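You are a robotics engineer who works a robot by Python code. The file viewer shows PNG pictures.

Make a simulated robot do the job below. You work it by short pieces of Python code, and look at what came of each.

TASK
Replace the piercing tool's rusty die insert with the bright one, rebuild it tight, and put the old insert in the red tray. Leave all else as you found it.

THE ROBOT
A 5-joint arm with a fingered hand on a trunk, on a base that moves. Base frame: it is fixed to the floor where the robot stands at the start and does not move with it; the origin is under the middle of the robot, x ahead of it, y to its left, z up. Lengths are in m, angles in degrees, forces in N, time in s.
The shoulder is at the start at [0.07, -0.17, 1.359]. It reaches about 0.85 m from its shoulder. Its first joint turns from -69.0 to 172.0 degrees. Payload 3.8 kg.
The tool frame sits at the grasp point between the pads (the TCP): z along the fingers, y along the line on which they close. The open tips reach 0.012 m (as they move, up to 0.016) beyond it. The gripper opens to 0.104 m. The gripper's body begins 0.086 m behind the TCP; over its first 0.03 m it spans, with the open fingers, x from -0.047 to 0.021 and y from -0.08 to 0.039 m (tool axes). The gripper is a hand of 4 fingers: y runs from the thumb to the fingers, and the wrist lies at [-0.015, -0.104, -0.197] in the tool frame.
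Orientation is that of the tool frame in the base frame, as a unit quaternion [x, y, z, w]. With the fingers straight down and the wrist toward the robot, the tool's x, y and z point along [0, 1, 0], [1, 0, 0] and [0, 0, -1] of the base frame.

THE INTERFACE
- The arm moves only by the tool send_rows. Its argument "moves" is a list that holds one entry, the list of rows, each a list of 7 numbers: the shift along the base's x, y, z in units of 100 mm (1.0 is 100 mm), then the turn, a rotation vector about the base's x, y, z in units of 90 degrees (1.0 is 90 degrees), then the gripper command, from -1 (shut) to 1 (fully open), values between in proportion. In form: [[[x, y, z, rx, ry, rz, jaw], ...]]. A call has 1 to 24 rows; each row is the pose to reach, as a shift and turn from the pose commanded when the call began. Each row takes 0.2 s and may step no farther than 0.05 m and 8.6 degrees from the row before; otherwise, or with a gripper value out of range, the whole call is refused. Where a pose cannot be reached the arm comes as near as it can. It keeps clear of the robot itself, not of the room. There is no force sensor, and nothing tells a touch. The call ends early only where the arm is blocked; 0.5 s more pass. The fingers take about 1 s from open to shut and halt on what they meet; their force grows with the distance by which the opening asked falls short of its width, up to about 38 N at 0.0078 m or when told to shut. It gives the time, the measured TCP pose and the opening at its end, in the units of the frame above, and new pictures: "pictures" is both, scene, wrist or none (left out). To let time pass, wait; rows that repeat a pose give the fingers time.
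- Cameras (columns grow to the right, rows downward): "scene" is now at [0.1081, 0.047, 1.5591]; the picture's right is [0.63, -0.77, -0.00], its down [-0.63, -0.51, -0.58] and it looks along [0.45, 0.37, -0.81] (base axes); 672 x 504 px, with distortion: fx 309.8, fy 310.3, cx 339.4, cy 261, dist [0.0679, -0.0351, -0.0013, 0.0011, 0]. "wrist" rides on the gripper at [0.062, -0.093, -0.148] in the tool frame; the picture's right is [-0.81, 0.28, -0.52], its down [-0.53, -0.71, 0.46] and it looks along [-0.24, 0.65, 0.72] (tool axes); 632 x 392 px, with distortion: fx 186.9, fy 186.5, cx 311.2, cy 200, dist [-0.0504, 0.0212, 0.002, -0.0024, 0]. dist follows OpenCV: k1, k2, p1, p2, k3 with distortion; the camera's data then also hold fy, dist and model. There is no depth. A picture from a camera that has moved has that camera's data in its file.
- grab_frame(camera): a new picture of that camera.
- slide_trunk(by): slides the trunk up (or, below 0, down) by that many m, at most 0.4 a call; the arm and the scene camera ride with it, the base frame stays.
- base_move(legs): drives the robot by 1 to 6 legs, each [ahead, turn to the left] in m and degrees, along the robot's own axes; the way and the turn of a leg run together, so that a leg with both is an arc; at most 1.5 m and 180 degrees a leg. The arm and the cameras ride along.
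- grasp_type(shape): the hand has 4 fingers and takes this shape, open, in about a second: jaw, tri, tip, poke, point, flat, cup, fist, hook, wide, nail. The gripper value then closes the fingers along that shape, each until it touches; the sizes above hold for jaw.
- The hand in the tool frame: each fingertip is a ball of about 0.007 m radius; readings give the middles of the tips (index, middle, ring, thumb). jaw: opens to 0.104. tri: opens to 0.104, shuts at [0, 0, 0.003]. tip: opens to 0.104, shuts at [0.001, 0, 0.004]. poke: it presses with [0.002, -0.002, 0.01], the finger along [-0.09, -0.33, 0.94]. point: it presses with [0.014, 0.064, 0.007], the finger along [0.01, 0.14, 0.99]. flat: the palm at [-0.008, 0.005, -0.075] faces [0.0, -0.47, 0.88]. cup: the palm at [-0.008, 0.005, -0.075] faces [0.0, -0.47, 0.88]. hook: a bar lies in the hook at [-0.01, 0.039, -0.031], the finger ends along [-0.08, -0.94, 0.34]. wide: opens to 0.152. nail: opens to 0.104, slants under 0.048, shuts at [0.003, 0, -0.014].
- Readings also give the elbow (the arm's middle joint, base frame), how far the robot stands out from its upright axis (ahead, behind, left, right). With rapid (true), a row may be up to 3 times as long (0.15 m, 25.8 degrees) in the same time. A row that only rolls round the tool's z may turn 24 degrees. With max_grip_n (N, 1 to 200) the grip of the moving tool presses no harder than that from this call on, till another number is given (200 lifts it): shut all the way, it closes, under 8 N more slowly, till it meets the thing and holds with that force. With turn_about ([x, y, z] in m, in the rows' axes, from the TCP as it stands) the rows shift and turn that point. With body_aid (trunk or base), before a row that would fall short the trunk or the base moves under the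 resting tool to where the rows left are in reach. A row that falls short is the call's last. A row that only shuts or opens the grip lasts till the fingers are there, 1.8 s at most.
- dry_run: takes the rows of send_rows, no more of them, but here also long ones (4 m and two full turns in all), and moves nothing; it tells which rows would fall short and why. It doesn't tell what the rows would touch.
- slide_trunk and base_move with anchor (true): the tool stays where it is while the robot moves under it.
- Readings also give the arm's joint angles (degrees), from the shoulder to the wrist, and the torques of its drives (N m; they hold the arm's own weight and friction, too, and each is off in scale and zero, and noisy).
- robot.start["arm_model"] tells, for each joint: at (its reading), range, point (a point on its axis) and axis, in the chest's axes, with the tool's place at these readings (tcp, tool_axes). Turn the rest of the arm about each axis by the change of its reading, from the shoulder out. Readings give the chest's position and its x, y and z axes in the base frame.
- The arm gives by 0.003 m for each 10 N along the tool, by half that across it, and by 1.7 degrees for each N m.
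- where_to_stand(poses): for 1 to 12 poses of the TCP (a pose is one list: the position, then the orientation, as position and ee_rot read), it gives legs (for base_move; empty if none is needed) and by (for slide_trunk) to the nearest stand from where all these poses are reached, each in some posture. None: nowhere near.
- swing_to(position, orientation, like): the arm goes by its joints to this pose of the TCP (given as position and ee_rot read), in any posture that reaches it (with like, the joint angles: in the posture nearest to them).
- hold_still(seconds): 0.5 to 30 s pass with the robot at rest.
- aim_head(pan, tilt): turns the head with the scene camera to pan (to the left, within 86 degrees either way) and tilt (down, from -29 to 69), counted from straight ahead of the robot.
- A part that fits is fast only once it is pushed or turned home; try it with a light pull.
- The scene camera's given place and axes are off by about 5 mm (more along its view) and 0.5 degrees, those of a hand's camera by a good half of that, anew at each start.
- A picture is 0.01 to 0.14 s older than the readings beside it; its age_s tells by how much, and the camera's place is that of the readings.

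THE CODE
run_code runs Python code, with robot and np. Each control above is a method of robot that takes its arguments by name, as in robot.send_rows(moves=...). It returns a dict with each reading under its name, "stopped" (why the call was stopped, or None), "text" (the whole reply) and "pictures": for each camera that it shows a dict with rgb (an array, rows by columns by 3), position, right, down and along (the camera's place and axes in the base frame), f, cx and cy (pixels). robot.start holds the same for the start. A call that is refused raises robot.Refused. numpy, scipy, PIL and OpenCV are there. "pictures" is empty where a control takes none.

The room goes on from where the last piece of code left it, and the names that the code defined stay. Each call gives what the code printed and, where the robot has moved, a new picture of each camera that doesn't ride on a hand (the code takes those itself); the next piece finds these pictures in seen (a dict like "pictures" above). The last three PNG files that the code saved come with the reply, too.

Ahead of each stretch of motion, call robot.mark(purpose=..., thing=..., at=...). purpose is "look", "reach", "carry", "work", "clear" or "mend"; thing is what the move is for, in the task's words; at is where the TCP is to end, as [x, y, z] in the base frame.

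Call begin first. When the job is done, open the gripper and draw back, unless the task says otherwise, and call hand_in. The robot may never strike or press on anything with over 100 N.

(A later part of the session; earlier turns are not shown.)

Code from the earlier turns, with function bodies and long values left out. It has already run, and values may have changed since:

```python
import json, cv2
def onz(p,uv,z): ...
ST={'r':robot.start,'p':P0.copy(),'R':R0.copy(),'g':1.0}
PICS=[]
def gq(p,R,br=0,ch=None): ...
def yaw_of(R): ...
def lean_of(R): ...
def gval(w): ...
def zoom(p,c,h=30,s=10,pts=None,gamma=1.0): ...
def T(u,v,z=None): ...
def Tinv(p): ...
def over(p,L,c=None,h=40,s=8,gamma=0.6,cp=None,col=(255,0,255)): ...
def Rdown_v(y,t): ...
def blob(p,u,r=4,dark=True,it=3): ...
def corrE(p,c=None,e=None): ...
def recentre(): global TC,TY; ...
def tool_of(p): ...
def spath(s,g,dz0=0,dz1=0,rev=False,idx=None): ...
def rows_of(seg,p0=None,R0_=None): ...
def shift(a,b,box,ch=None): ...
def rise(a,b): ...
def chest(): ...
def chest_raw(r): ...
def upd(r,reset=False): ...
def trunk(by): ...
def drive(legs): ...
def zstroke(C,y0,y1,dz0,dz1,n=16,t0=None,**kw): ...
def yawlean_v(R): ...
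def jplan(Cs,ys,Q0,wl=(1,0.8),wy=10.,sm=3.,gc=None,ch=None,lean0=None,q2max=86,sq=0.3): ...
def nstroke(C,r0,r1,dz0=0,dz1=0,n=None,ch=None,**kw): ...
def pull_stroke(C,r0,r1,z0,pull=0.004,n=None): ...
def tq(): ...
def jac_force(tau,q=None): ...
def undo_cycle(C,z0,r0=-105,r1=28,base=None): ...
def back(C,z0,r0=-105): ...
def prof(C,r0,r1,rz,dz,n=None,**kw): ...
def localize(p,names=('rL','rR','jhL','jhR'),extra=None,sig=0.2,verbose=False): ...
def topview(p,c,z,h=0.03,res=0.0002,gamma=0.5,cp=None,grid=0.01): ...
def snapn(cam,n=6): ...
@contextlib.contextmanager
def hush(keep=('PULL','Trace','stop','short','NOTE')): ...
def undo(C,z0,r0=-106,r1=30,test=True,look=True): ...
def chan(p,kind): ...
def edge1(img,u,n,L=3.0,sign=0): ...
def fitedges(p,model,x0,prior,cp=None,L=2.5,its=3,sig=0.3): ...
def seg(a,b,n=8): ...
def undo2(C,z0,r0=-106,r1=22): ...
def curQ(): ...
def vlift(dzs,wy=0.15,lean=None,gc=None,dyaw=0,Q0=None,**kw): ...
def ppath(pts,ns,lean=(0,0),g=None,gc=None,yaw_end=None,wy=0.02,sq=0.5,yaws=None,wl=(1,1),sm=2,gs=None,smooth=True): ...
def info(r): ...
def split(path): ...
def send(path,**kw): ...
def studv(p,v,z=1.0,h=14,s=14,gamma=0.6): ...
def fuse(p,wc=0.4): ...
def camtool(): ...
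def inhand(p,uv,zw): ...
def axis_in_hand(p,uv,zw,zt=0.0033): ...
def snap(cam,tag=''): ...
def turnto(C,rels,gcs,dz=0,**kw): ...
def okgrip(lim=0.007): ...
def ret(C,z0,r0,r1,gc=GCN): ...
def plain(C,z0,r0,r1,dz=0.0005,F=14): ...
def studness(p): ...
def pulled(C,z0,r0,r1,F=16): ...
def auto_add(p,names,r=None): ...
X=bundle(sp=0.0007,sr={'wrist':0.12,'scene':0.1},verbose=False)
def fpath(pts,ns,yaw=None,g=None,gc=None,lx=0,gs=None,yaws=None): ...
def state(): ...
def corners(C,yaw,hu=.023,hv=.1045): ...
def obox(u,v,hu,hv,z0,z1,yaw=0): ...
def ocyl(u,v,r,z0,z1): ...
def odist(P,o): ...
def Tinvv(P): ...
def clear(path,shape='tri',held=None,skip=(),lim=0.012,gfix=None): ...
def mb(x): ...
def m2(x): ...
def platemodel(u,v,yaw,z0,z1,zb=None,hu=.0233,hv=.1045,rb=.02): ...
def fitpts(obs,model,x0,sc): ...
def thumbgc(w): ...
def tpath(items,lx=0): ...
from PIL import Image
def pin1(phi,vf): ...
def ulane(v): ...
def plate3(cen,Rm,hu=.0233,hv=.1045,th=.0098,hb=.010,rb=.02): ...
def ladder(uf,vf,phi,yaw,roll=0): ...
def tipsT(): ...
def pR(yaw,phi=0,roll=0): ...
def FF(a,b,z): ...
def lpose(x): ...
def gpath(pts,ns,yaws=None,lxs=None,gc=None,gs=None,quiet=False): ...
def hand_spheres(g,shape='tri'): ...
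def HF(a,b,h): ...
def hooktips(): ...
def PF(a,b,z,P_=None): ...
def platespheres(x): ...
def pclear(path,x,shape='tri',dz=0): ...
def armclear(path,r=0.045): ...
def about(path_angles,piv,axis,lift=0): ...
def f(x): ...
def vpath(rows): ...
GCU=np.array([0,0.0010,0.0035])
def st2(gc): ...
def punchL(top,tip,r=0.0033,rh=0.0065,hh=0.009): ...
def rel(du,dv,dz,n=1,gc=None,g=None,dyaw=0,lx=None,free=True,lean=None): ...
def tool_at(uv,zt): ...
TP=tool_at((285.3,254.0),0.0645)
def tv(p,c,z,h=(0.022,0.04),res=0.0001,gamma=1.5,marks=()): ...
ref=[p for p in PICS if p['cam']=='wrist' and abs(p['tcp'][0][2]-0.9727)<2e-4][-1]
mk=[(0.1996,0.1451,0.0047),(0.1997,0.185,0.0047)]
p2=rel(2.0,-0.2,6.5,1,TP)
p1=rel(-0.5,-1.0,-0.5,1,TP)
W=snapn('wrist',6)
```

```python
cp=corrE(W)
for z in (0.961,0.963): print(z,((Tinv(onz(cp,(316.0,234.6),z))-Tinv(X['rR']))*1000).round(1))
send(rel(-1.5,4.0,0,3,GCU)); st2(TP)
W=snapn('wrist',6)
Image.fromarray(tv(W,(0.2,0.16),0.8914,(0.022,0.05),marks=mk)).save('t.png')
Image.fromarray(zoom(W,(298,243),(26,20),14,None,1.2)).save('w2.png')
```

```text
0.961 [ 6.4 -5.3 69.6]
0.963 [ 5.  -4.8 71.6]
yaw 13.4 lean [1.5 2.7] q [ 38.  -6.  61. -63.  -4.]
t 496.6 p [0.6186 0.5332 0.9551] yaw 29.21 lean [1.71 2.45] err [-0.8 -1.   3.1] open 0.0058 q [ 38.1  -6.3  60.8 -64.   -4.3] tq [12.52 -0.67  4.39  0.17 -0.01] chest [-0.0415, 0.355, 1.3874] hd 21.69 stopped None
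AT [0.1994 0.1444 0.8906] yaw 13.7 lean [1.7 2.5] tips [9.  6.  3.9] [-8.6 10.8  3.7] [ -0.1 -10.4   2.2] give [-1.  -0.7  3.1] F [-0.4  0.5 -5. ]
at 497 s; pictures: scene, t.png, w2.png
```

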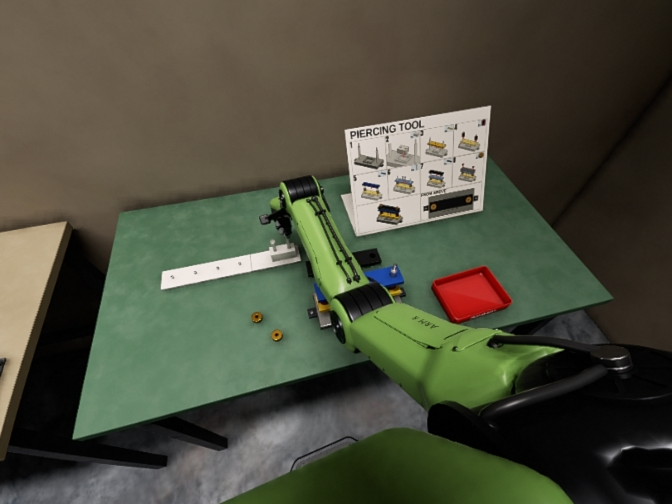

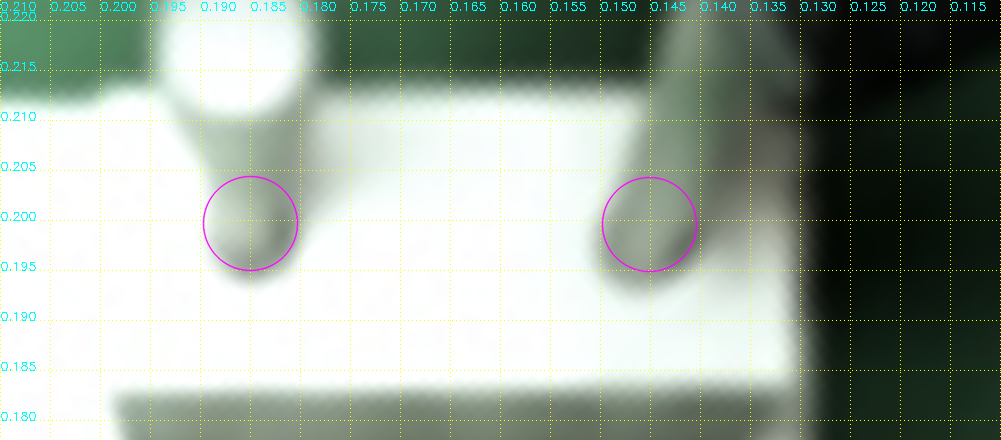

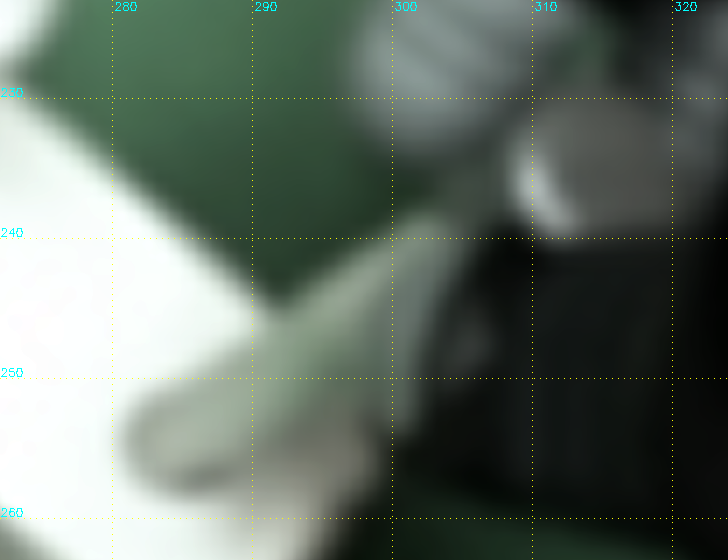

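```python
send(rel(5.0,-4.5,0.5,5,GCU)); st2(TP)
W=snapn('wrist',6)
Image.fromarray(tv(W,(0.2,0.16),0.8914,(0.022,0.05),marks=mk)).save('t.png')
Image.fromarray(zoom(W,(298,243),(26,20),14,None,1.2)).save('w2.png')
```

```text
yaw 12.6 lean [1.5 2.7] q [ 39.  -6.  59. -63.  -3.]
t 498.0 p [0.6252 0.5316 0.9563] yaw 28.13 lean [1.75 2.69] err [-0.2  0.4  3.8] open 0.0058 q [ 38.8  -5.9  59.4 -63.3  -3.2] tq [12.43 -0.07  4.63  0.36  0.07] chest [-0.0414, 0.3551, 1.3874] hd 21.69 stopped None
AT [0.2052 0.1414 0.8918] yaw 12.6 lean [1.7 2.7] tips [9.  6.  3.9] [-8.6 10.8  3.7] [ -0.1 -10.4   2.2] give [-0.1  0.5  3.8] F [ 0.9  0.6 -5.4]
at 498 s; pictures: scene, t.png, w2.png
```

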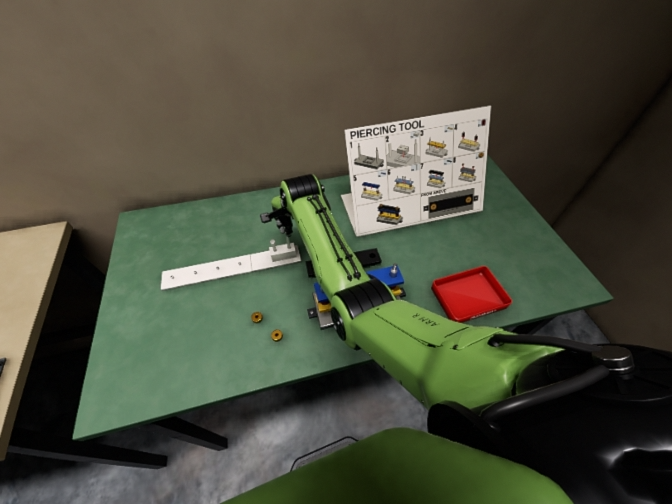

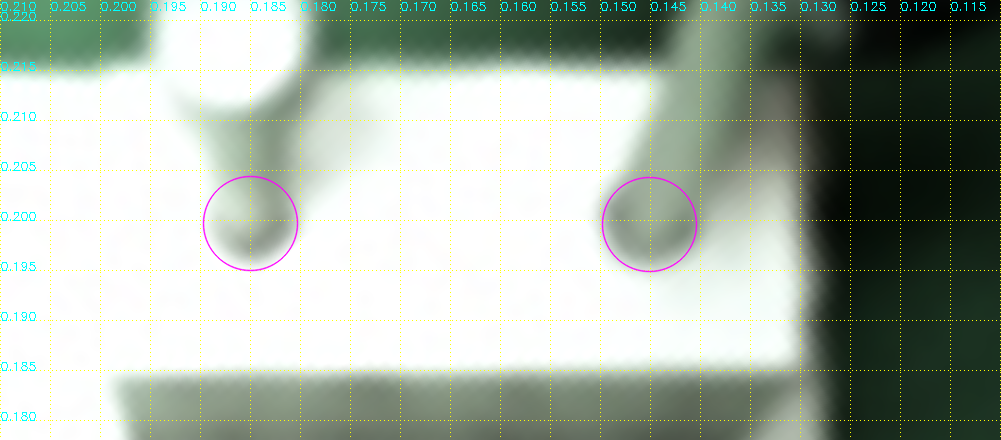

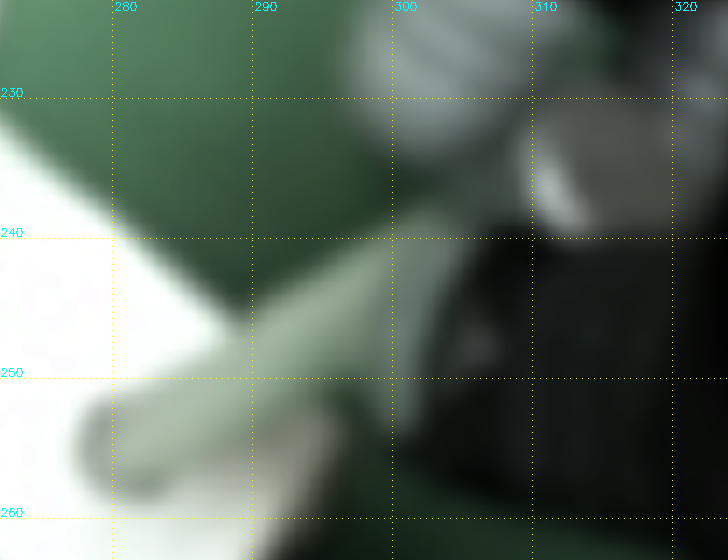

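```python
cp=corrE(W); P,R=W['tcp']
tipw=onz(cp,(281.0,254.8),0.8914); headw=onz(cp,(316.3,235.0),0.9625); print(((Tinv(headw)-Tinv(tipw))*1000).round(1))
TPn=R.T@(tipw-P); axn=R.T@(tipw-headw); axn/=np.linalg.norm(axn); ln=np.array([np.degrees(axn[1]),-np.degrees(axn[0])]); print(TPn,ln)
ln=lean_of(ST['R'])+(ln-lean_of(ST['R']))*0.9
send(rel(0,0,-0.5,5,TPn,lean=ln)); st2(TPn)
W=snapn('wrist',6)
Image.fromarray(tv(W,(0.2,0.16),0.8914,(0.022,0.05),marks=mk)).save('t.png')
Image.fromarray(zoom(W,(298,243),(26,20),14,None,1.2)).save('w2.png')
```

```text
[ 8.3 -6.  71.1]
[ 0.002  -0.0037  0.0652] [-3.6371 -3.4617]
yaw 20.6 lean [-3.1 -2.8] q [ 34.  -7.  65. -60. -13.]
t 499.5 p [0.6175 0.5333 0.9547] yaw 35.92 lean [-2.94 -2.74] err [-0.1 -0.9  2.3] open 0.0074 q [ 34.4  -7.   65.7 -60.6 -13.2] tq [12.17 -1.13  4.78  0.33  0.02] chest [-0.0413, 0.3551, 1.3874] hd 21.69 stopped None
AT [0.2001 0.1441 0.8894] yaw 20.4 lean [-2.9 -2.7] tips [9.  6.  3.9] [-8.6 10.8  3.7] [ -1.3 -10.9   2.1] give [-0.4 -0.8  2.3] F [ 0.3  1.5 -5.2]
at 499 s; pictures: scene, t.png, w2.png
```

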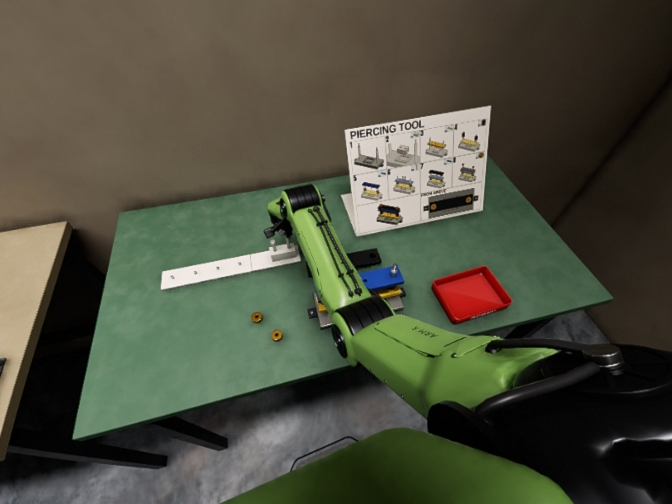

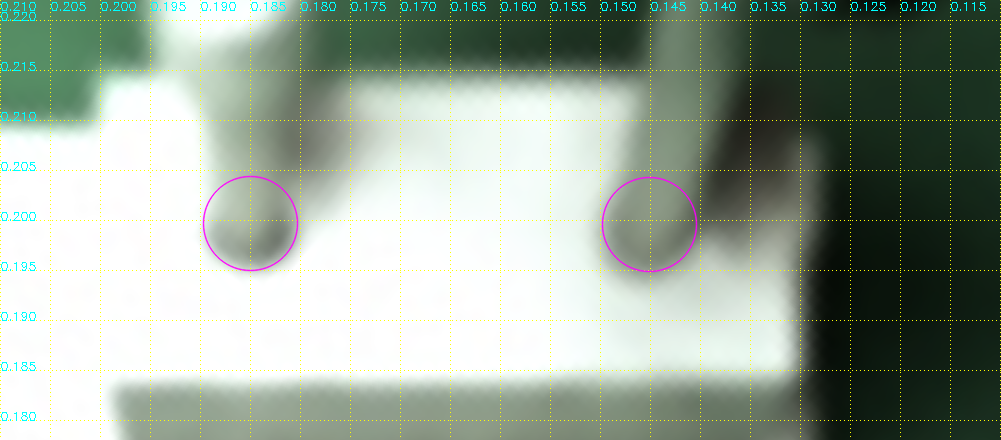

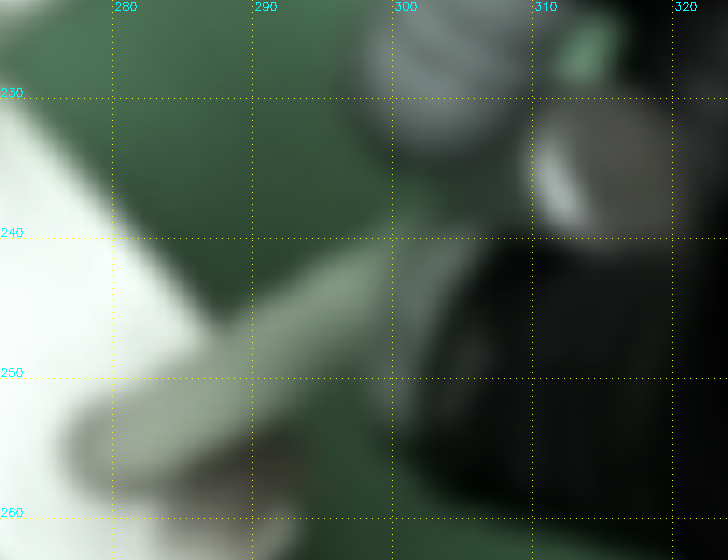

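```python
gl=gval(0.009)
send([(ST['p'],ST['R'],gl)]+[(ST['p']+[0,0,-d],ST['R'],gl) for d in (0.002,0.005,0.009)]); st2(TPn)
W=snapn('wrist',6)
Image.fromarray(tv(W,(0.2,0.16),0.8914,(0.022,0.05),marks=mk)).save('t.png')
Image.fromarray(zoom(W,(302,240),(32,24),14,None,1.0)).save('w2.png')
```

```text
t 500.8 p [0.6165 0.5336 0.9436] yaw 35.91 lean [-2.79 -2.69] err [-1.1 -0.6  0.2] open 0.0113 q [ 34.   -7.   64.  -58.7 -13.3] tq [14.88 -0.66  6.41  0.68  0.1 ] chest [-0.0398, 0.3556, 1.3877] hd 21.69 stopped None
AT [0.199  0.1447 0.8783] yaw 20.4 lean [-2.8 -2.7] tips [ 8.1 10.8  3. ] [-9.7 11.8  4.3] [ -0.1 -12.1   2.4] give [-1.2 -0.3  0.2] F [-0.   0.5 -0.5]
at 501 s; pictures: scene, t.png, w2.png
```

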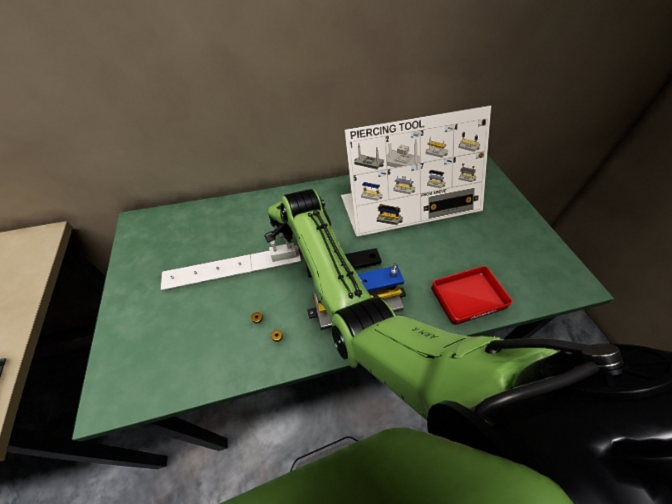

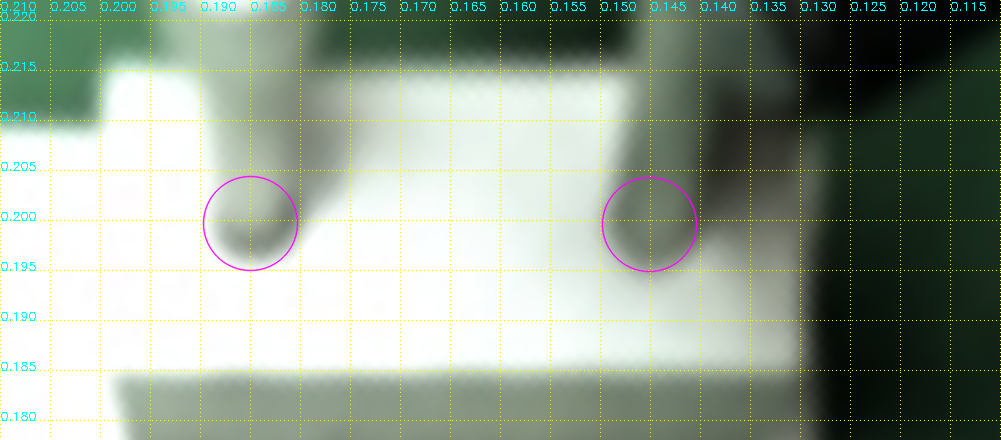

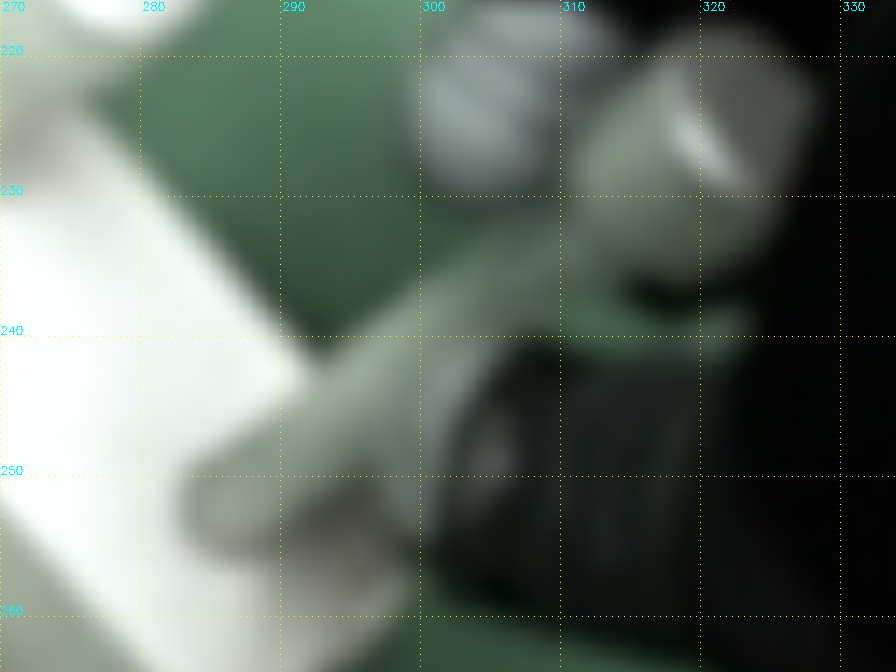

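```python
cp=corrE(W); S=snapn('scene',8); cs=corrE(S)
for z in (0.955,0.958,0.961,0.964): print(z,((Tinv(onz(cp,(322.8,224.5),z))-Tinv(X['rR']))*1000).round(1))
def pl(top,tip):
    d=(tip-top)/np.linalg.norm(tip-top); a=np.cross(d,[0,1,0.]); a/=np.linalg.norm(a); b=np.cross(d,a); t=np.linspace(0,2*np.pi,25)[:,None]; C=np.cos(t)*a+np.sin(t)*b
    return [top+.007*C,top+d*.01+.007*C,tip+.004*C,tip-d*.02+.004*C,tip-d*.04+.004*C]
L=pl(onz(cp,(322.8,224.5),0.961),X['rR'])+pl(X['rL']+[0,0,0.039],X['rL'])[:3]
Image.fromarray(over(W,L,c=(292,232),h=(45,28),s=14,gamma=0.9,cp=cp)).save('w2.png')
Image.fromarray(over(S,L,c=(282,238),h=(16,16),s=28,gamma=0.8,cp=cs)).save('s.png')
```

```text
0.955 [13.2  2.1 63.6]
0.958 [10.2  2.8 66.6]
0.961 [ 7.2  3.5 69.6]
0.964 [ 4.2  4.2 72.6]
at 501 s; pictures: w2.png, s.png
```

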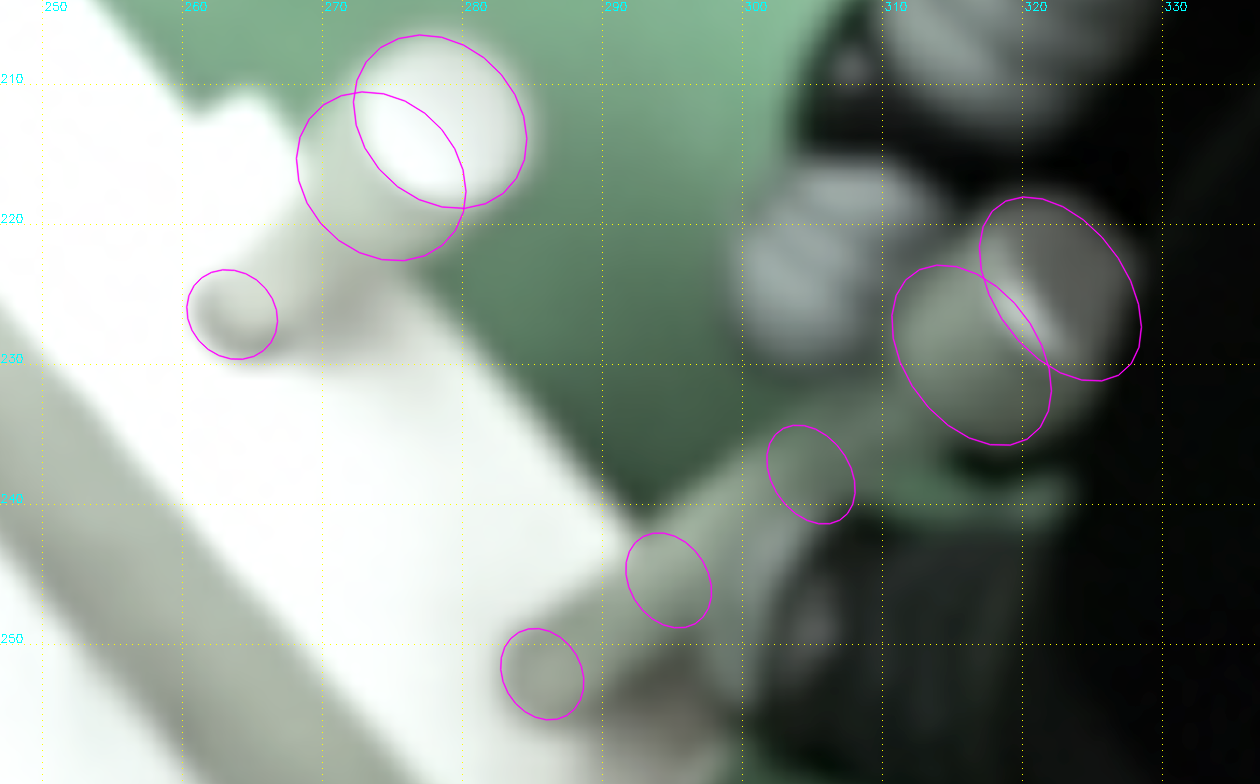

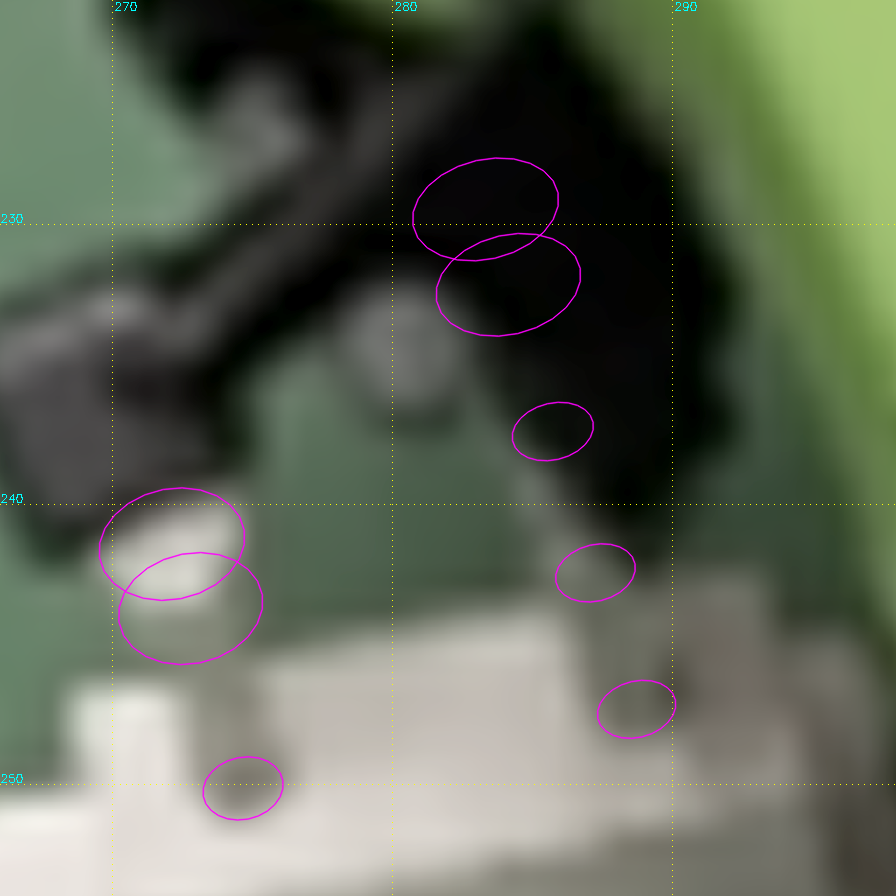

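```python
def circ_path(c0,radii,angs,dz=None):
    a=ST['p']+ST['R']@GCU; l0=lean_of(ST['R']); y=yaw_of(ST['R']); Q=gq(ST['p'],ST['R'])[1]; out=[]
    for i,(r_,an) in enumerate(zip(radii,angs)):
        d=np.array(c0)+r_*np.array([np.cos(np.radians(an)),np.sin(np.radians(an))])
        b=a+np.r_[T(*(d/1e3))-T(0,0),0 if dz is None else dz[i]/1e3]
        r=jplan(b[None],np.array([y]),Q[None],wl=(10,10),wy=0.01,lean0=l0[None],gc=GCU); Q=r['Q'][0]; out.append((r['P'][0],r['R'][0],ST['g']))
    return out
n=16
send(circ_path((-1.5,-1.0),np.r_[np.linspace(6,6,9),np.linspace(5,0,n-9)],-20-45*np.arange(n))); st2(TPn)
W=snapn('wrist',6); S=snapn('scene',8)
Image.fromarray(zoom(W,(296,236),(40,26),14,None,1.0)).save('w2.png')
Image.fromarray(zoom(S,(283,244),(14,10),36,None,1.0)).save('s.png')
```

```text
t 504.5 p [0.6141 0.534  0.9445] yaw 35.91 lean [-2.89 -2.64] err [-2.3  1.2  1.1] open 0.0088 q [ 33.6  -7.   64.9 -59.2 -13.3] tq [13.93 -1.39  6.46  0.69  0.06] chest [-0.04, 0.3555, 1.3877] hd 21.69 stopped None
AT [0.1969 0.1458 0.8792] yaw 20.4 lean [-2.9 -2.6] tips [ 8.1 10.8  3. ] [-9.7 11.8  4.3] [ -0.4 -12.1   3.3] give [-1.9  1.8  1.1] F [-0.2  1.2 -1.2]
at 505 s; pictures: scene, w2.png, s.png
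```

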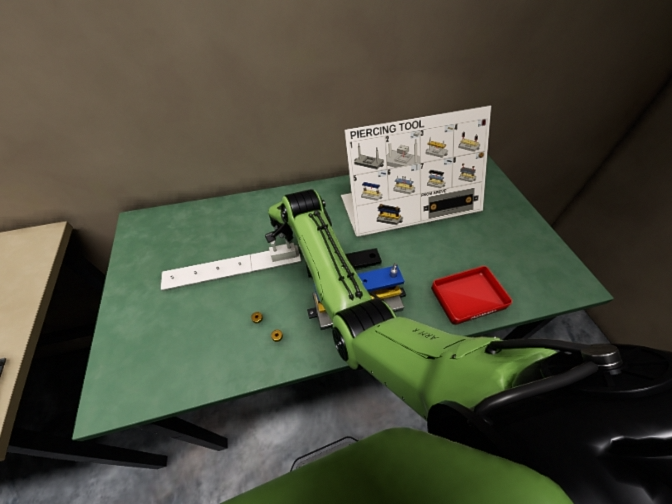

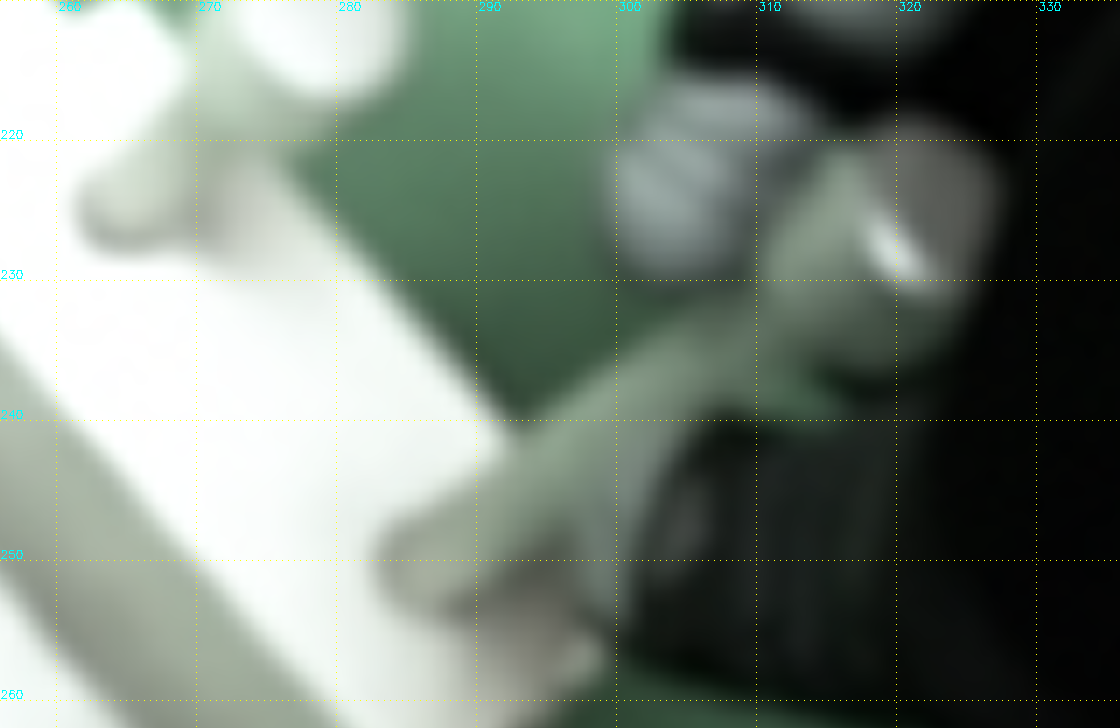

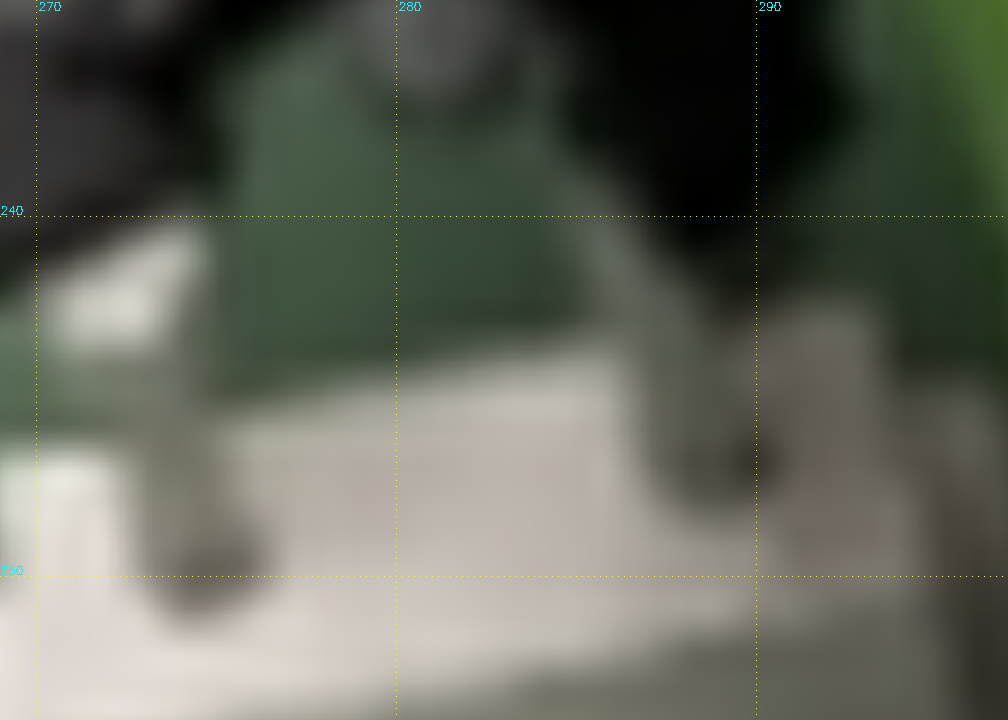

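```python
def tv2(p,c,z=0.8914,h=0.011,res=0.00005,gamma=1.0,r_=0.0045):
    im=topview(p,c,z,(h,h),res,gamma=gamma,grid=1.0)
    cv2.circle(im,(int(h/res*16),int(h/res*16)),int(r_/res*16),(255,0,255),1,cv2.LINE_AA,4); return im
Wc=snapn('wrist',12)
rows=[]
for p in (PICS[130],Wc):
    rows.append(np.hstack([tv2(p,(0.1997,0.185)),tv2(p,(0.1996,0.1451)),tv2(p,(0.188,0.197))]))
Image.fromarray(np.vstack(rows)).save('t.png')
Image.fromarray(zoom(PICS[130],(205,200),(45,30),14,None,1.0)).save('w2.png')
```

```text
at 505 s; pictures: t.png, w2.png
```

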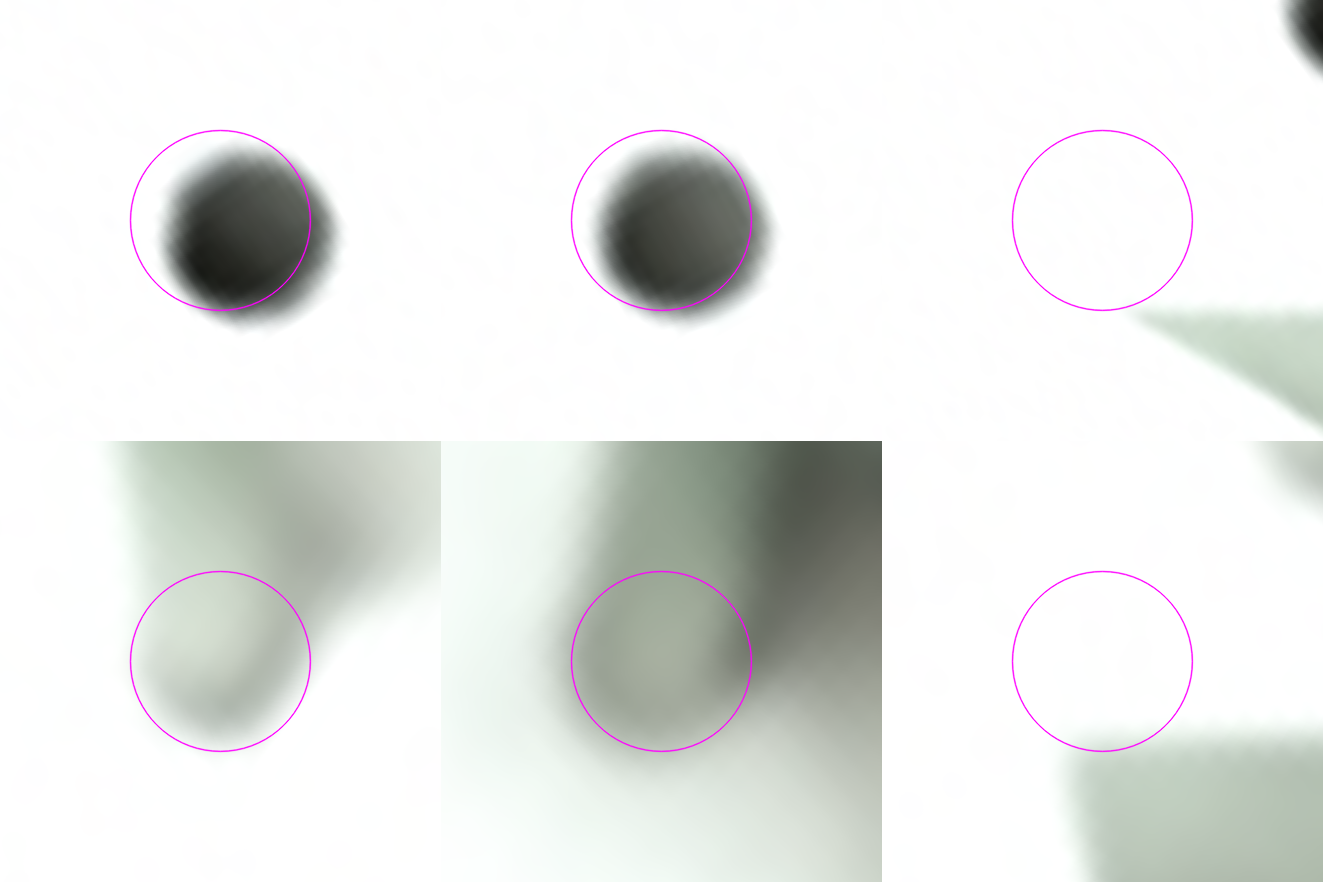

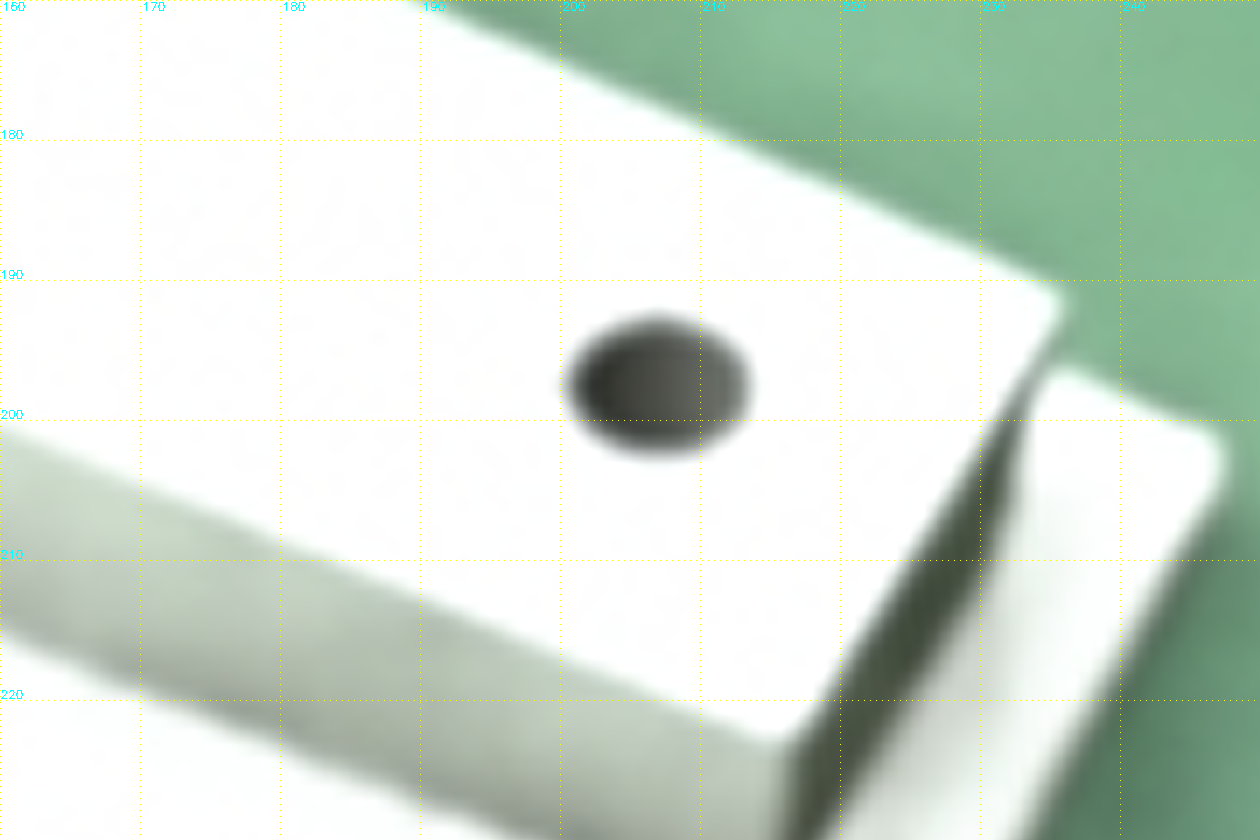

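```python
W0=Wc
send(rel(0,0,-8,3,GCU)); st2(GCU)
W=snapn('wrist',6); S=snapn('scene',8)
Image.fromarray(np.hstack([zoom(W0,(305,235),(30,28),11,None,0.9),zoom(W,(305,235),(30,28),11,None,0.9)])).save('w2.png')
```

```text
yaw 20.3 lean [-3.1 -2.8] q [ 34.  -7.  63. -57. -13.]
t 505.4 p [0.6149 0.5337 0.9354] yaw 35.91 lean [-2.74 -2.85] err [-1.5  0.9 -0. ] open 0.0088 q [ 33.6  -6.9  63.3 -57.6 -13.3] tq [13.96 -0.54  6.57  0.74  0.07] chest [-0.0399, 0.3556, 1.3877] hd 21.69 stopped None
AT [0.1988 0.1467 0.932 ] yaw 20.4 lean [-2.7 -2.8] tips [ 8.1 10.8  3. ] [-9.7 11.8  4.3] [ -0.4 -12.1   3.3] give [-1.3  1.3 -0. ] F [ 0.4  0.4 -1.3]
at 505 s; pictures: scene, w2.png
```

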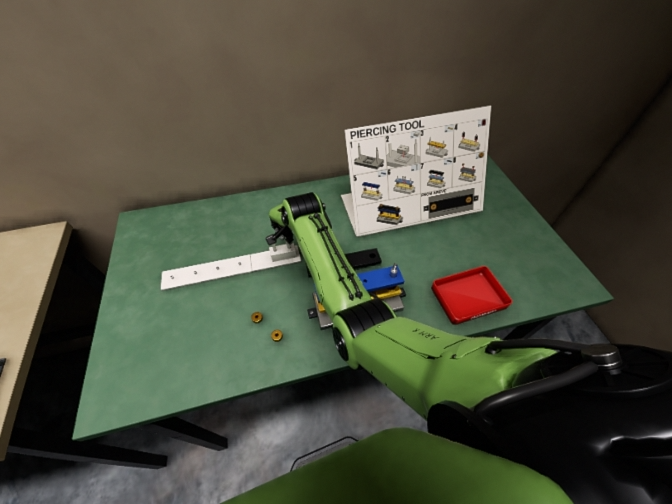

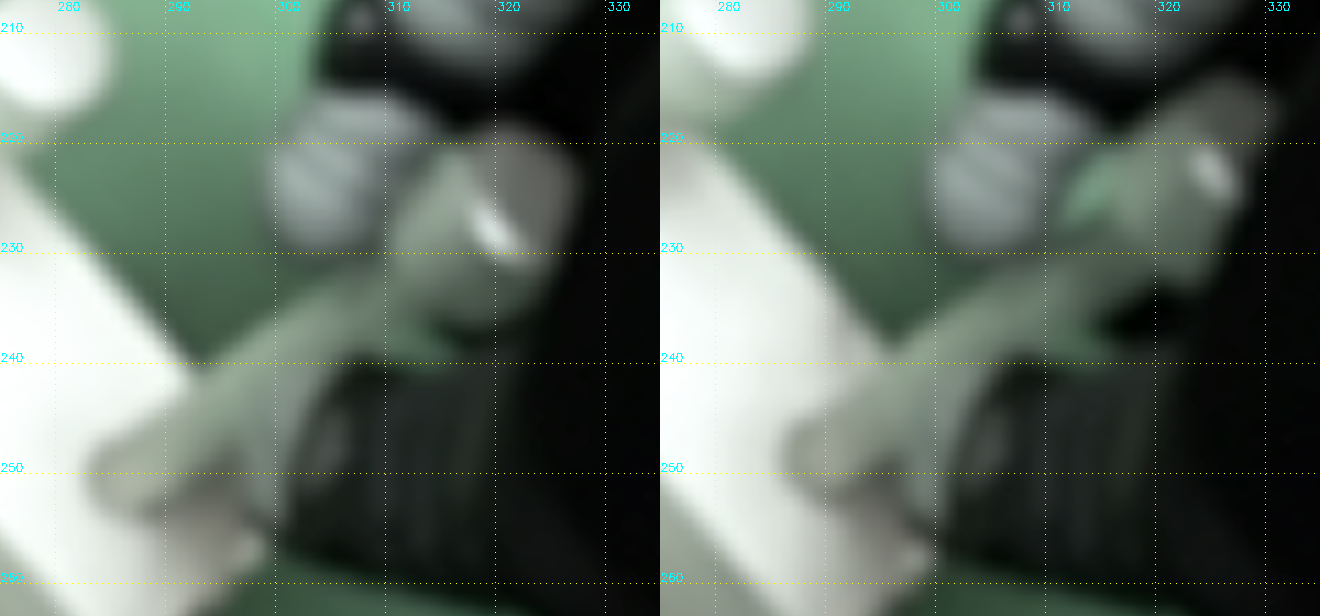

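```python
t0=tq()
p1=rel(-1.0,-1.3,0,1,GCU); send([(p1[0][0],p1[0][1],-1.)]*3,max_grip_n=12); st2(GCU)
n=12
send(circ_path((0,0),np.r_[2,np.full(n-3,3.0),1.5,0],45*np.arange(n),dz=-np.r_[1.5,2.5,np.full(n-2,3.2)])); st2(GCU)
W0=W; W=snapn('wrist',6)
Image.fromarray(np.hstack([zoom(W0,(305,235),(30,28),11,None,0.9),zoom(W,(305,235),(30,28),11,None,0.9)])).save('w2.png')
```

```text
yaw 20.1 lean [-3.1 -2.8] q [ 33.  -7.  63. -57. -13.]
t 506.5 p [0.6146 0.5308 0.9346] yaw 35.76 lean [-2.75 -2.84] err [-1.2 -0.5 -0.8] open 0.0 q [ 33.4  -6.8  63.6 -57.7 -13.3] tq [14.94 -0.57  5.95  0.76  0.15] chest [-0.0398, 0.3556, 1.3877] hd 21.69 stopped None
AT [0.1977 0.144  0.9312] yaw 20.3 lean [-2.7 -2.8] tips [7.5 3.8 2.9] [-8.8  3.8  1.6] [-0.3 -0.6  0.6] give [-1.3 -0.2 -0.8] F [ 0.7  0.9 -0.6]
t 509.1 p [0.6139 0.5323 0.9332] yaw 35.91 lean [-2.74 -2.85] err [-1.9  1.   1. ] open 0.0 q [ 33.4  -6.9  62.9 -57.  -13.3] tq [14.54 -0.52  6.3   0.68  0.11] chest [-0.04, 0.3555, 1.3877] hd 21.69 stopped None
AT [0.1975 0.1456 0.9298] yaw 20.4 lean [-2.7 -2.8] tips [8.3 3.4 2.3] [-9.9  2.8  2. ] [0.1 1.9 0.8] give [-1.6  1.5  1. ] F [-0.1  0.1  0.2]
at 509 s; pictures: scene, w2.png
```

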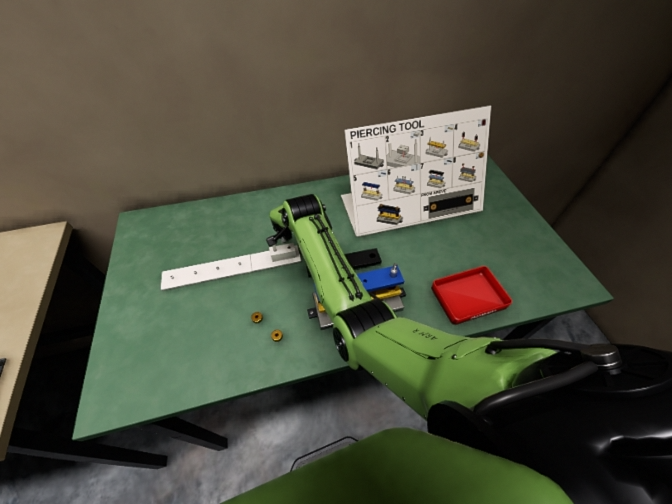

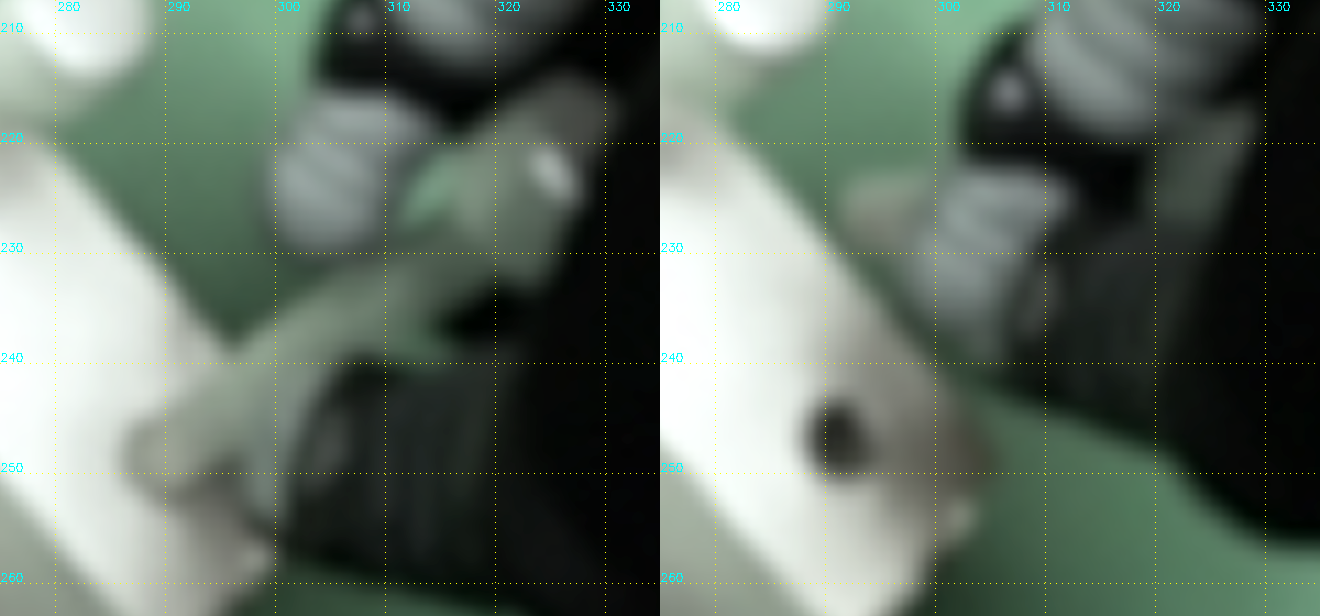

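```python
S=snapn('scene',8)
Image.fromarray(zoom(W,(310,225),(45,35),14,None,0.55)).save('w2.png')
Image.fromarray(zoom(S,(283,236),(22,18),24,None,0.6)).save('s.png')
for zt in (0.03,0.035,0.04,0.045,0.05): print((tool_at((294.3,226.3),zt)*1000).round(1))
for zt in (-0.01,-0.015,-0.02,-0.025): print((tool_at((323,223),zt)*1000).round(1))
print(ST['r']['fingertips'])
```

```text
[10.4 19.8 30. ]
[ 8.9 22.9 35. ]
[ 7.4 26.  40. ]
[ 5.9 29.1 45. ]
[ 4.5 32.2 50. ]
[ -4.3  15.6 -10. ]
[ -1.9  11.7 -15. ]
[  0.6   7.9 -20. ]
[  3.   4. -25.]
[[0.0083, 0.0034, 0.0023], [-0.0099, 0.0028, 0.002], [-0.0247, -0.005, -0.0653], [0.0001, 0.0019, 0.0008]]
at 509 s; pictures: w2.png, s.png
```

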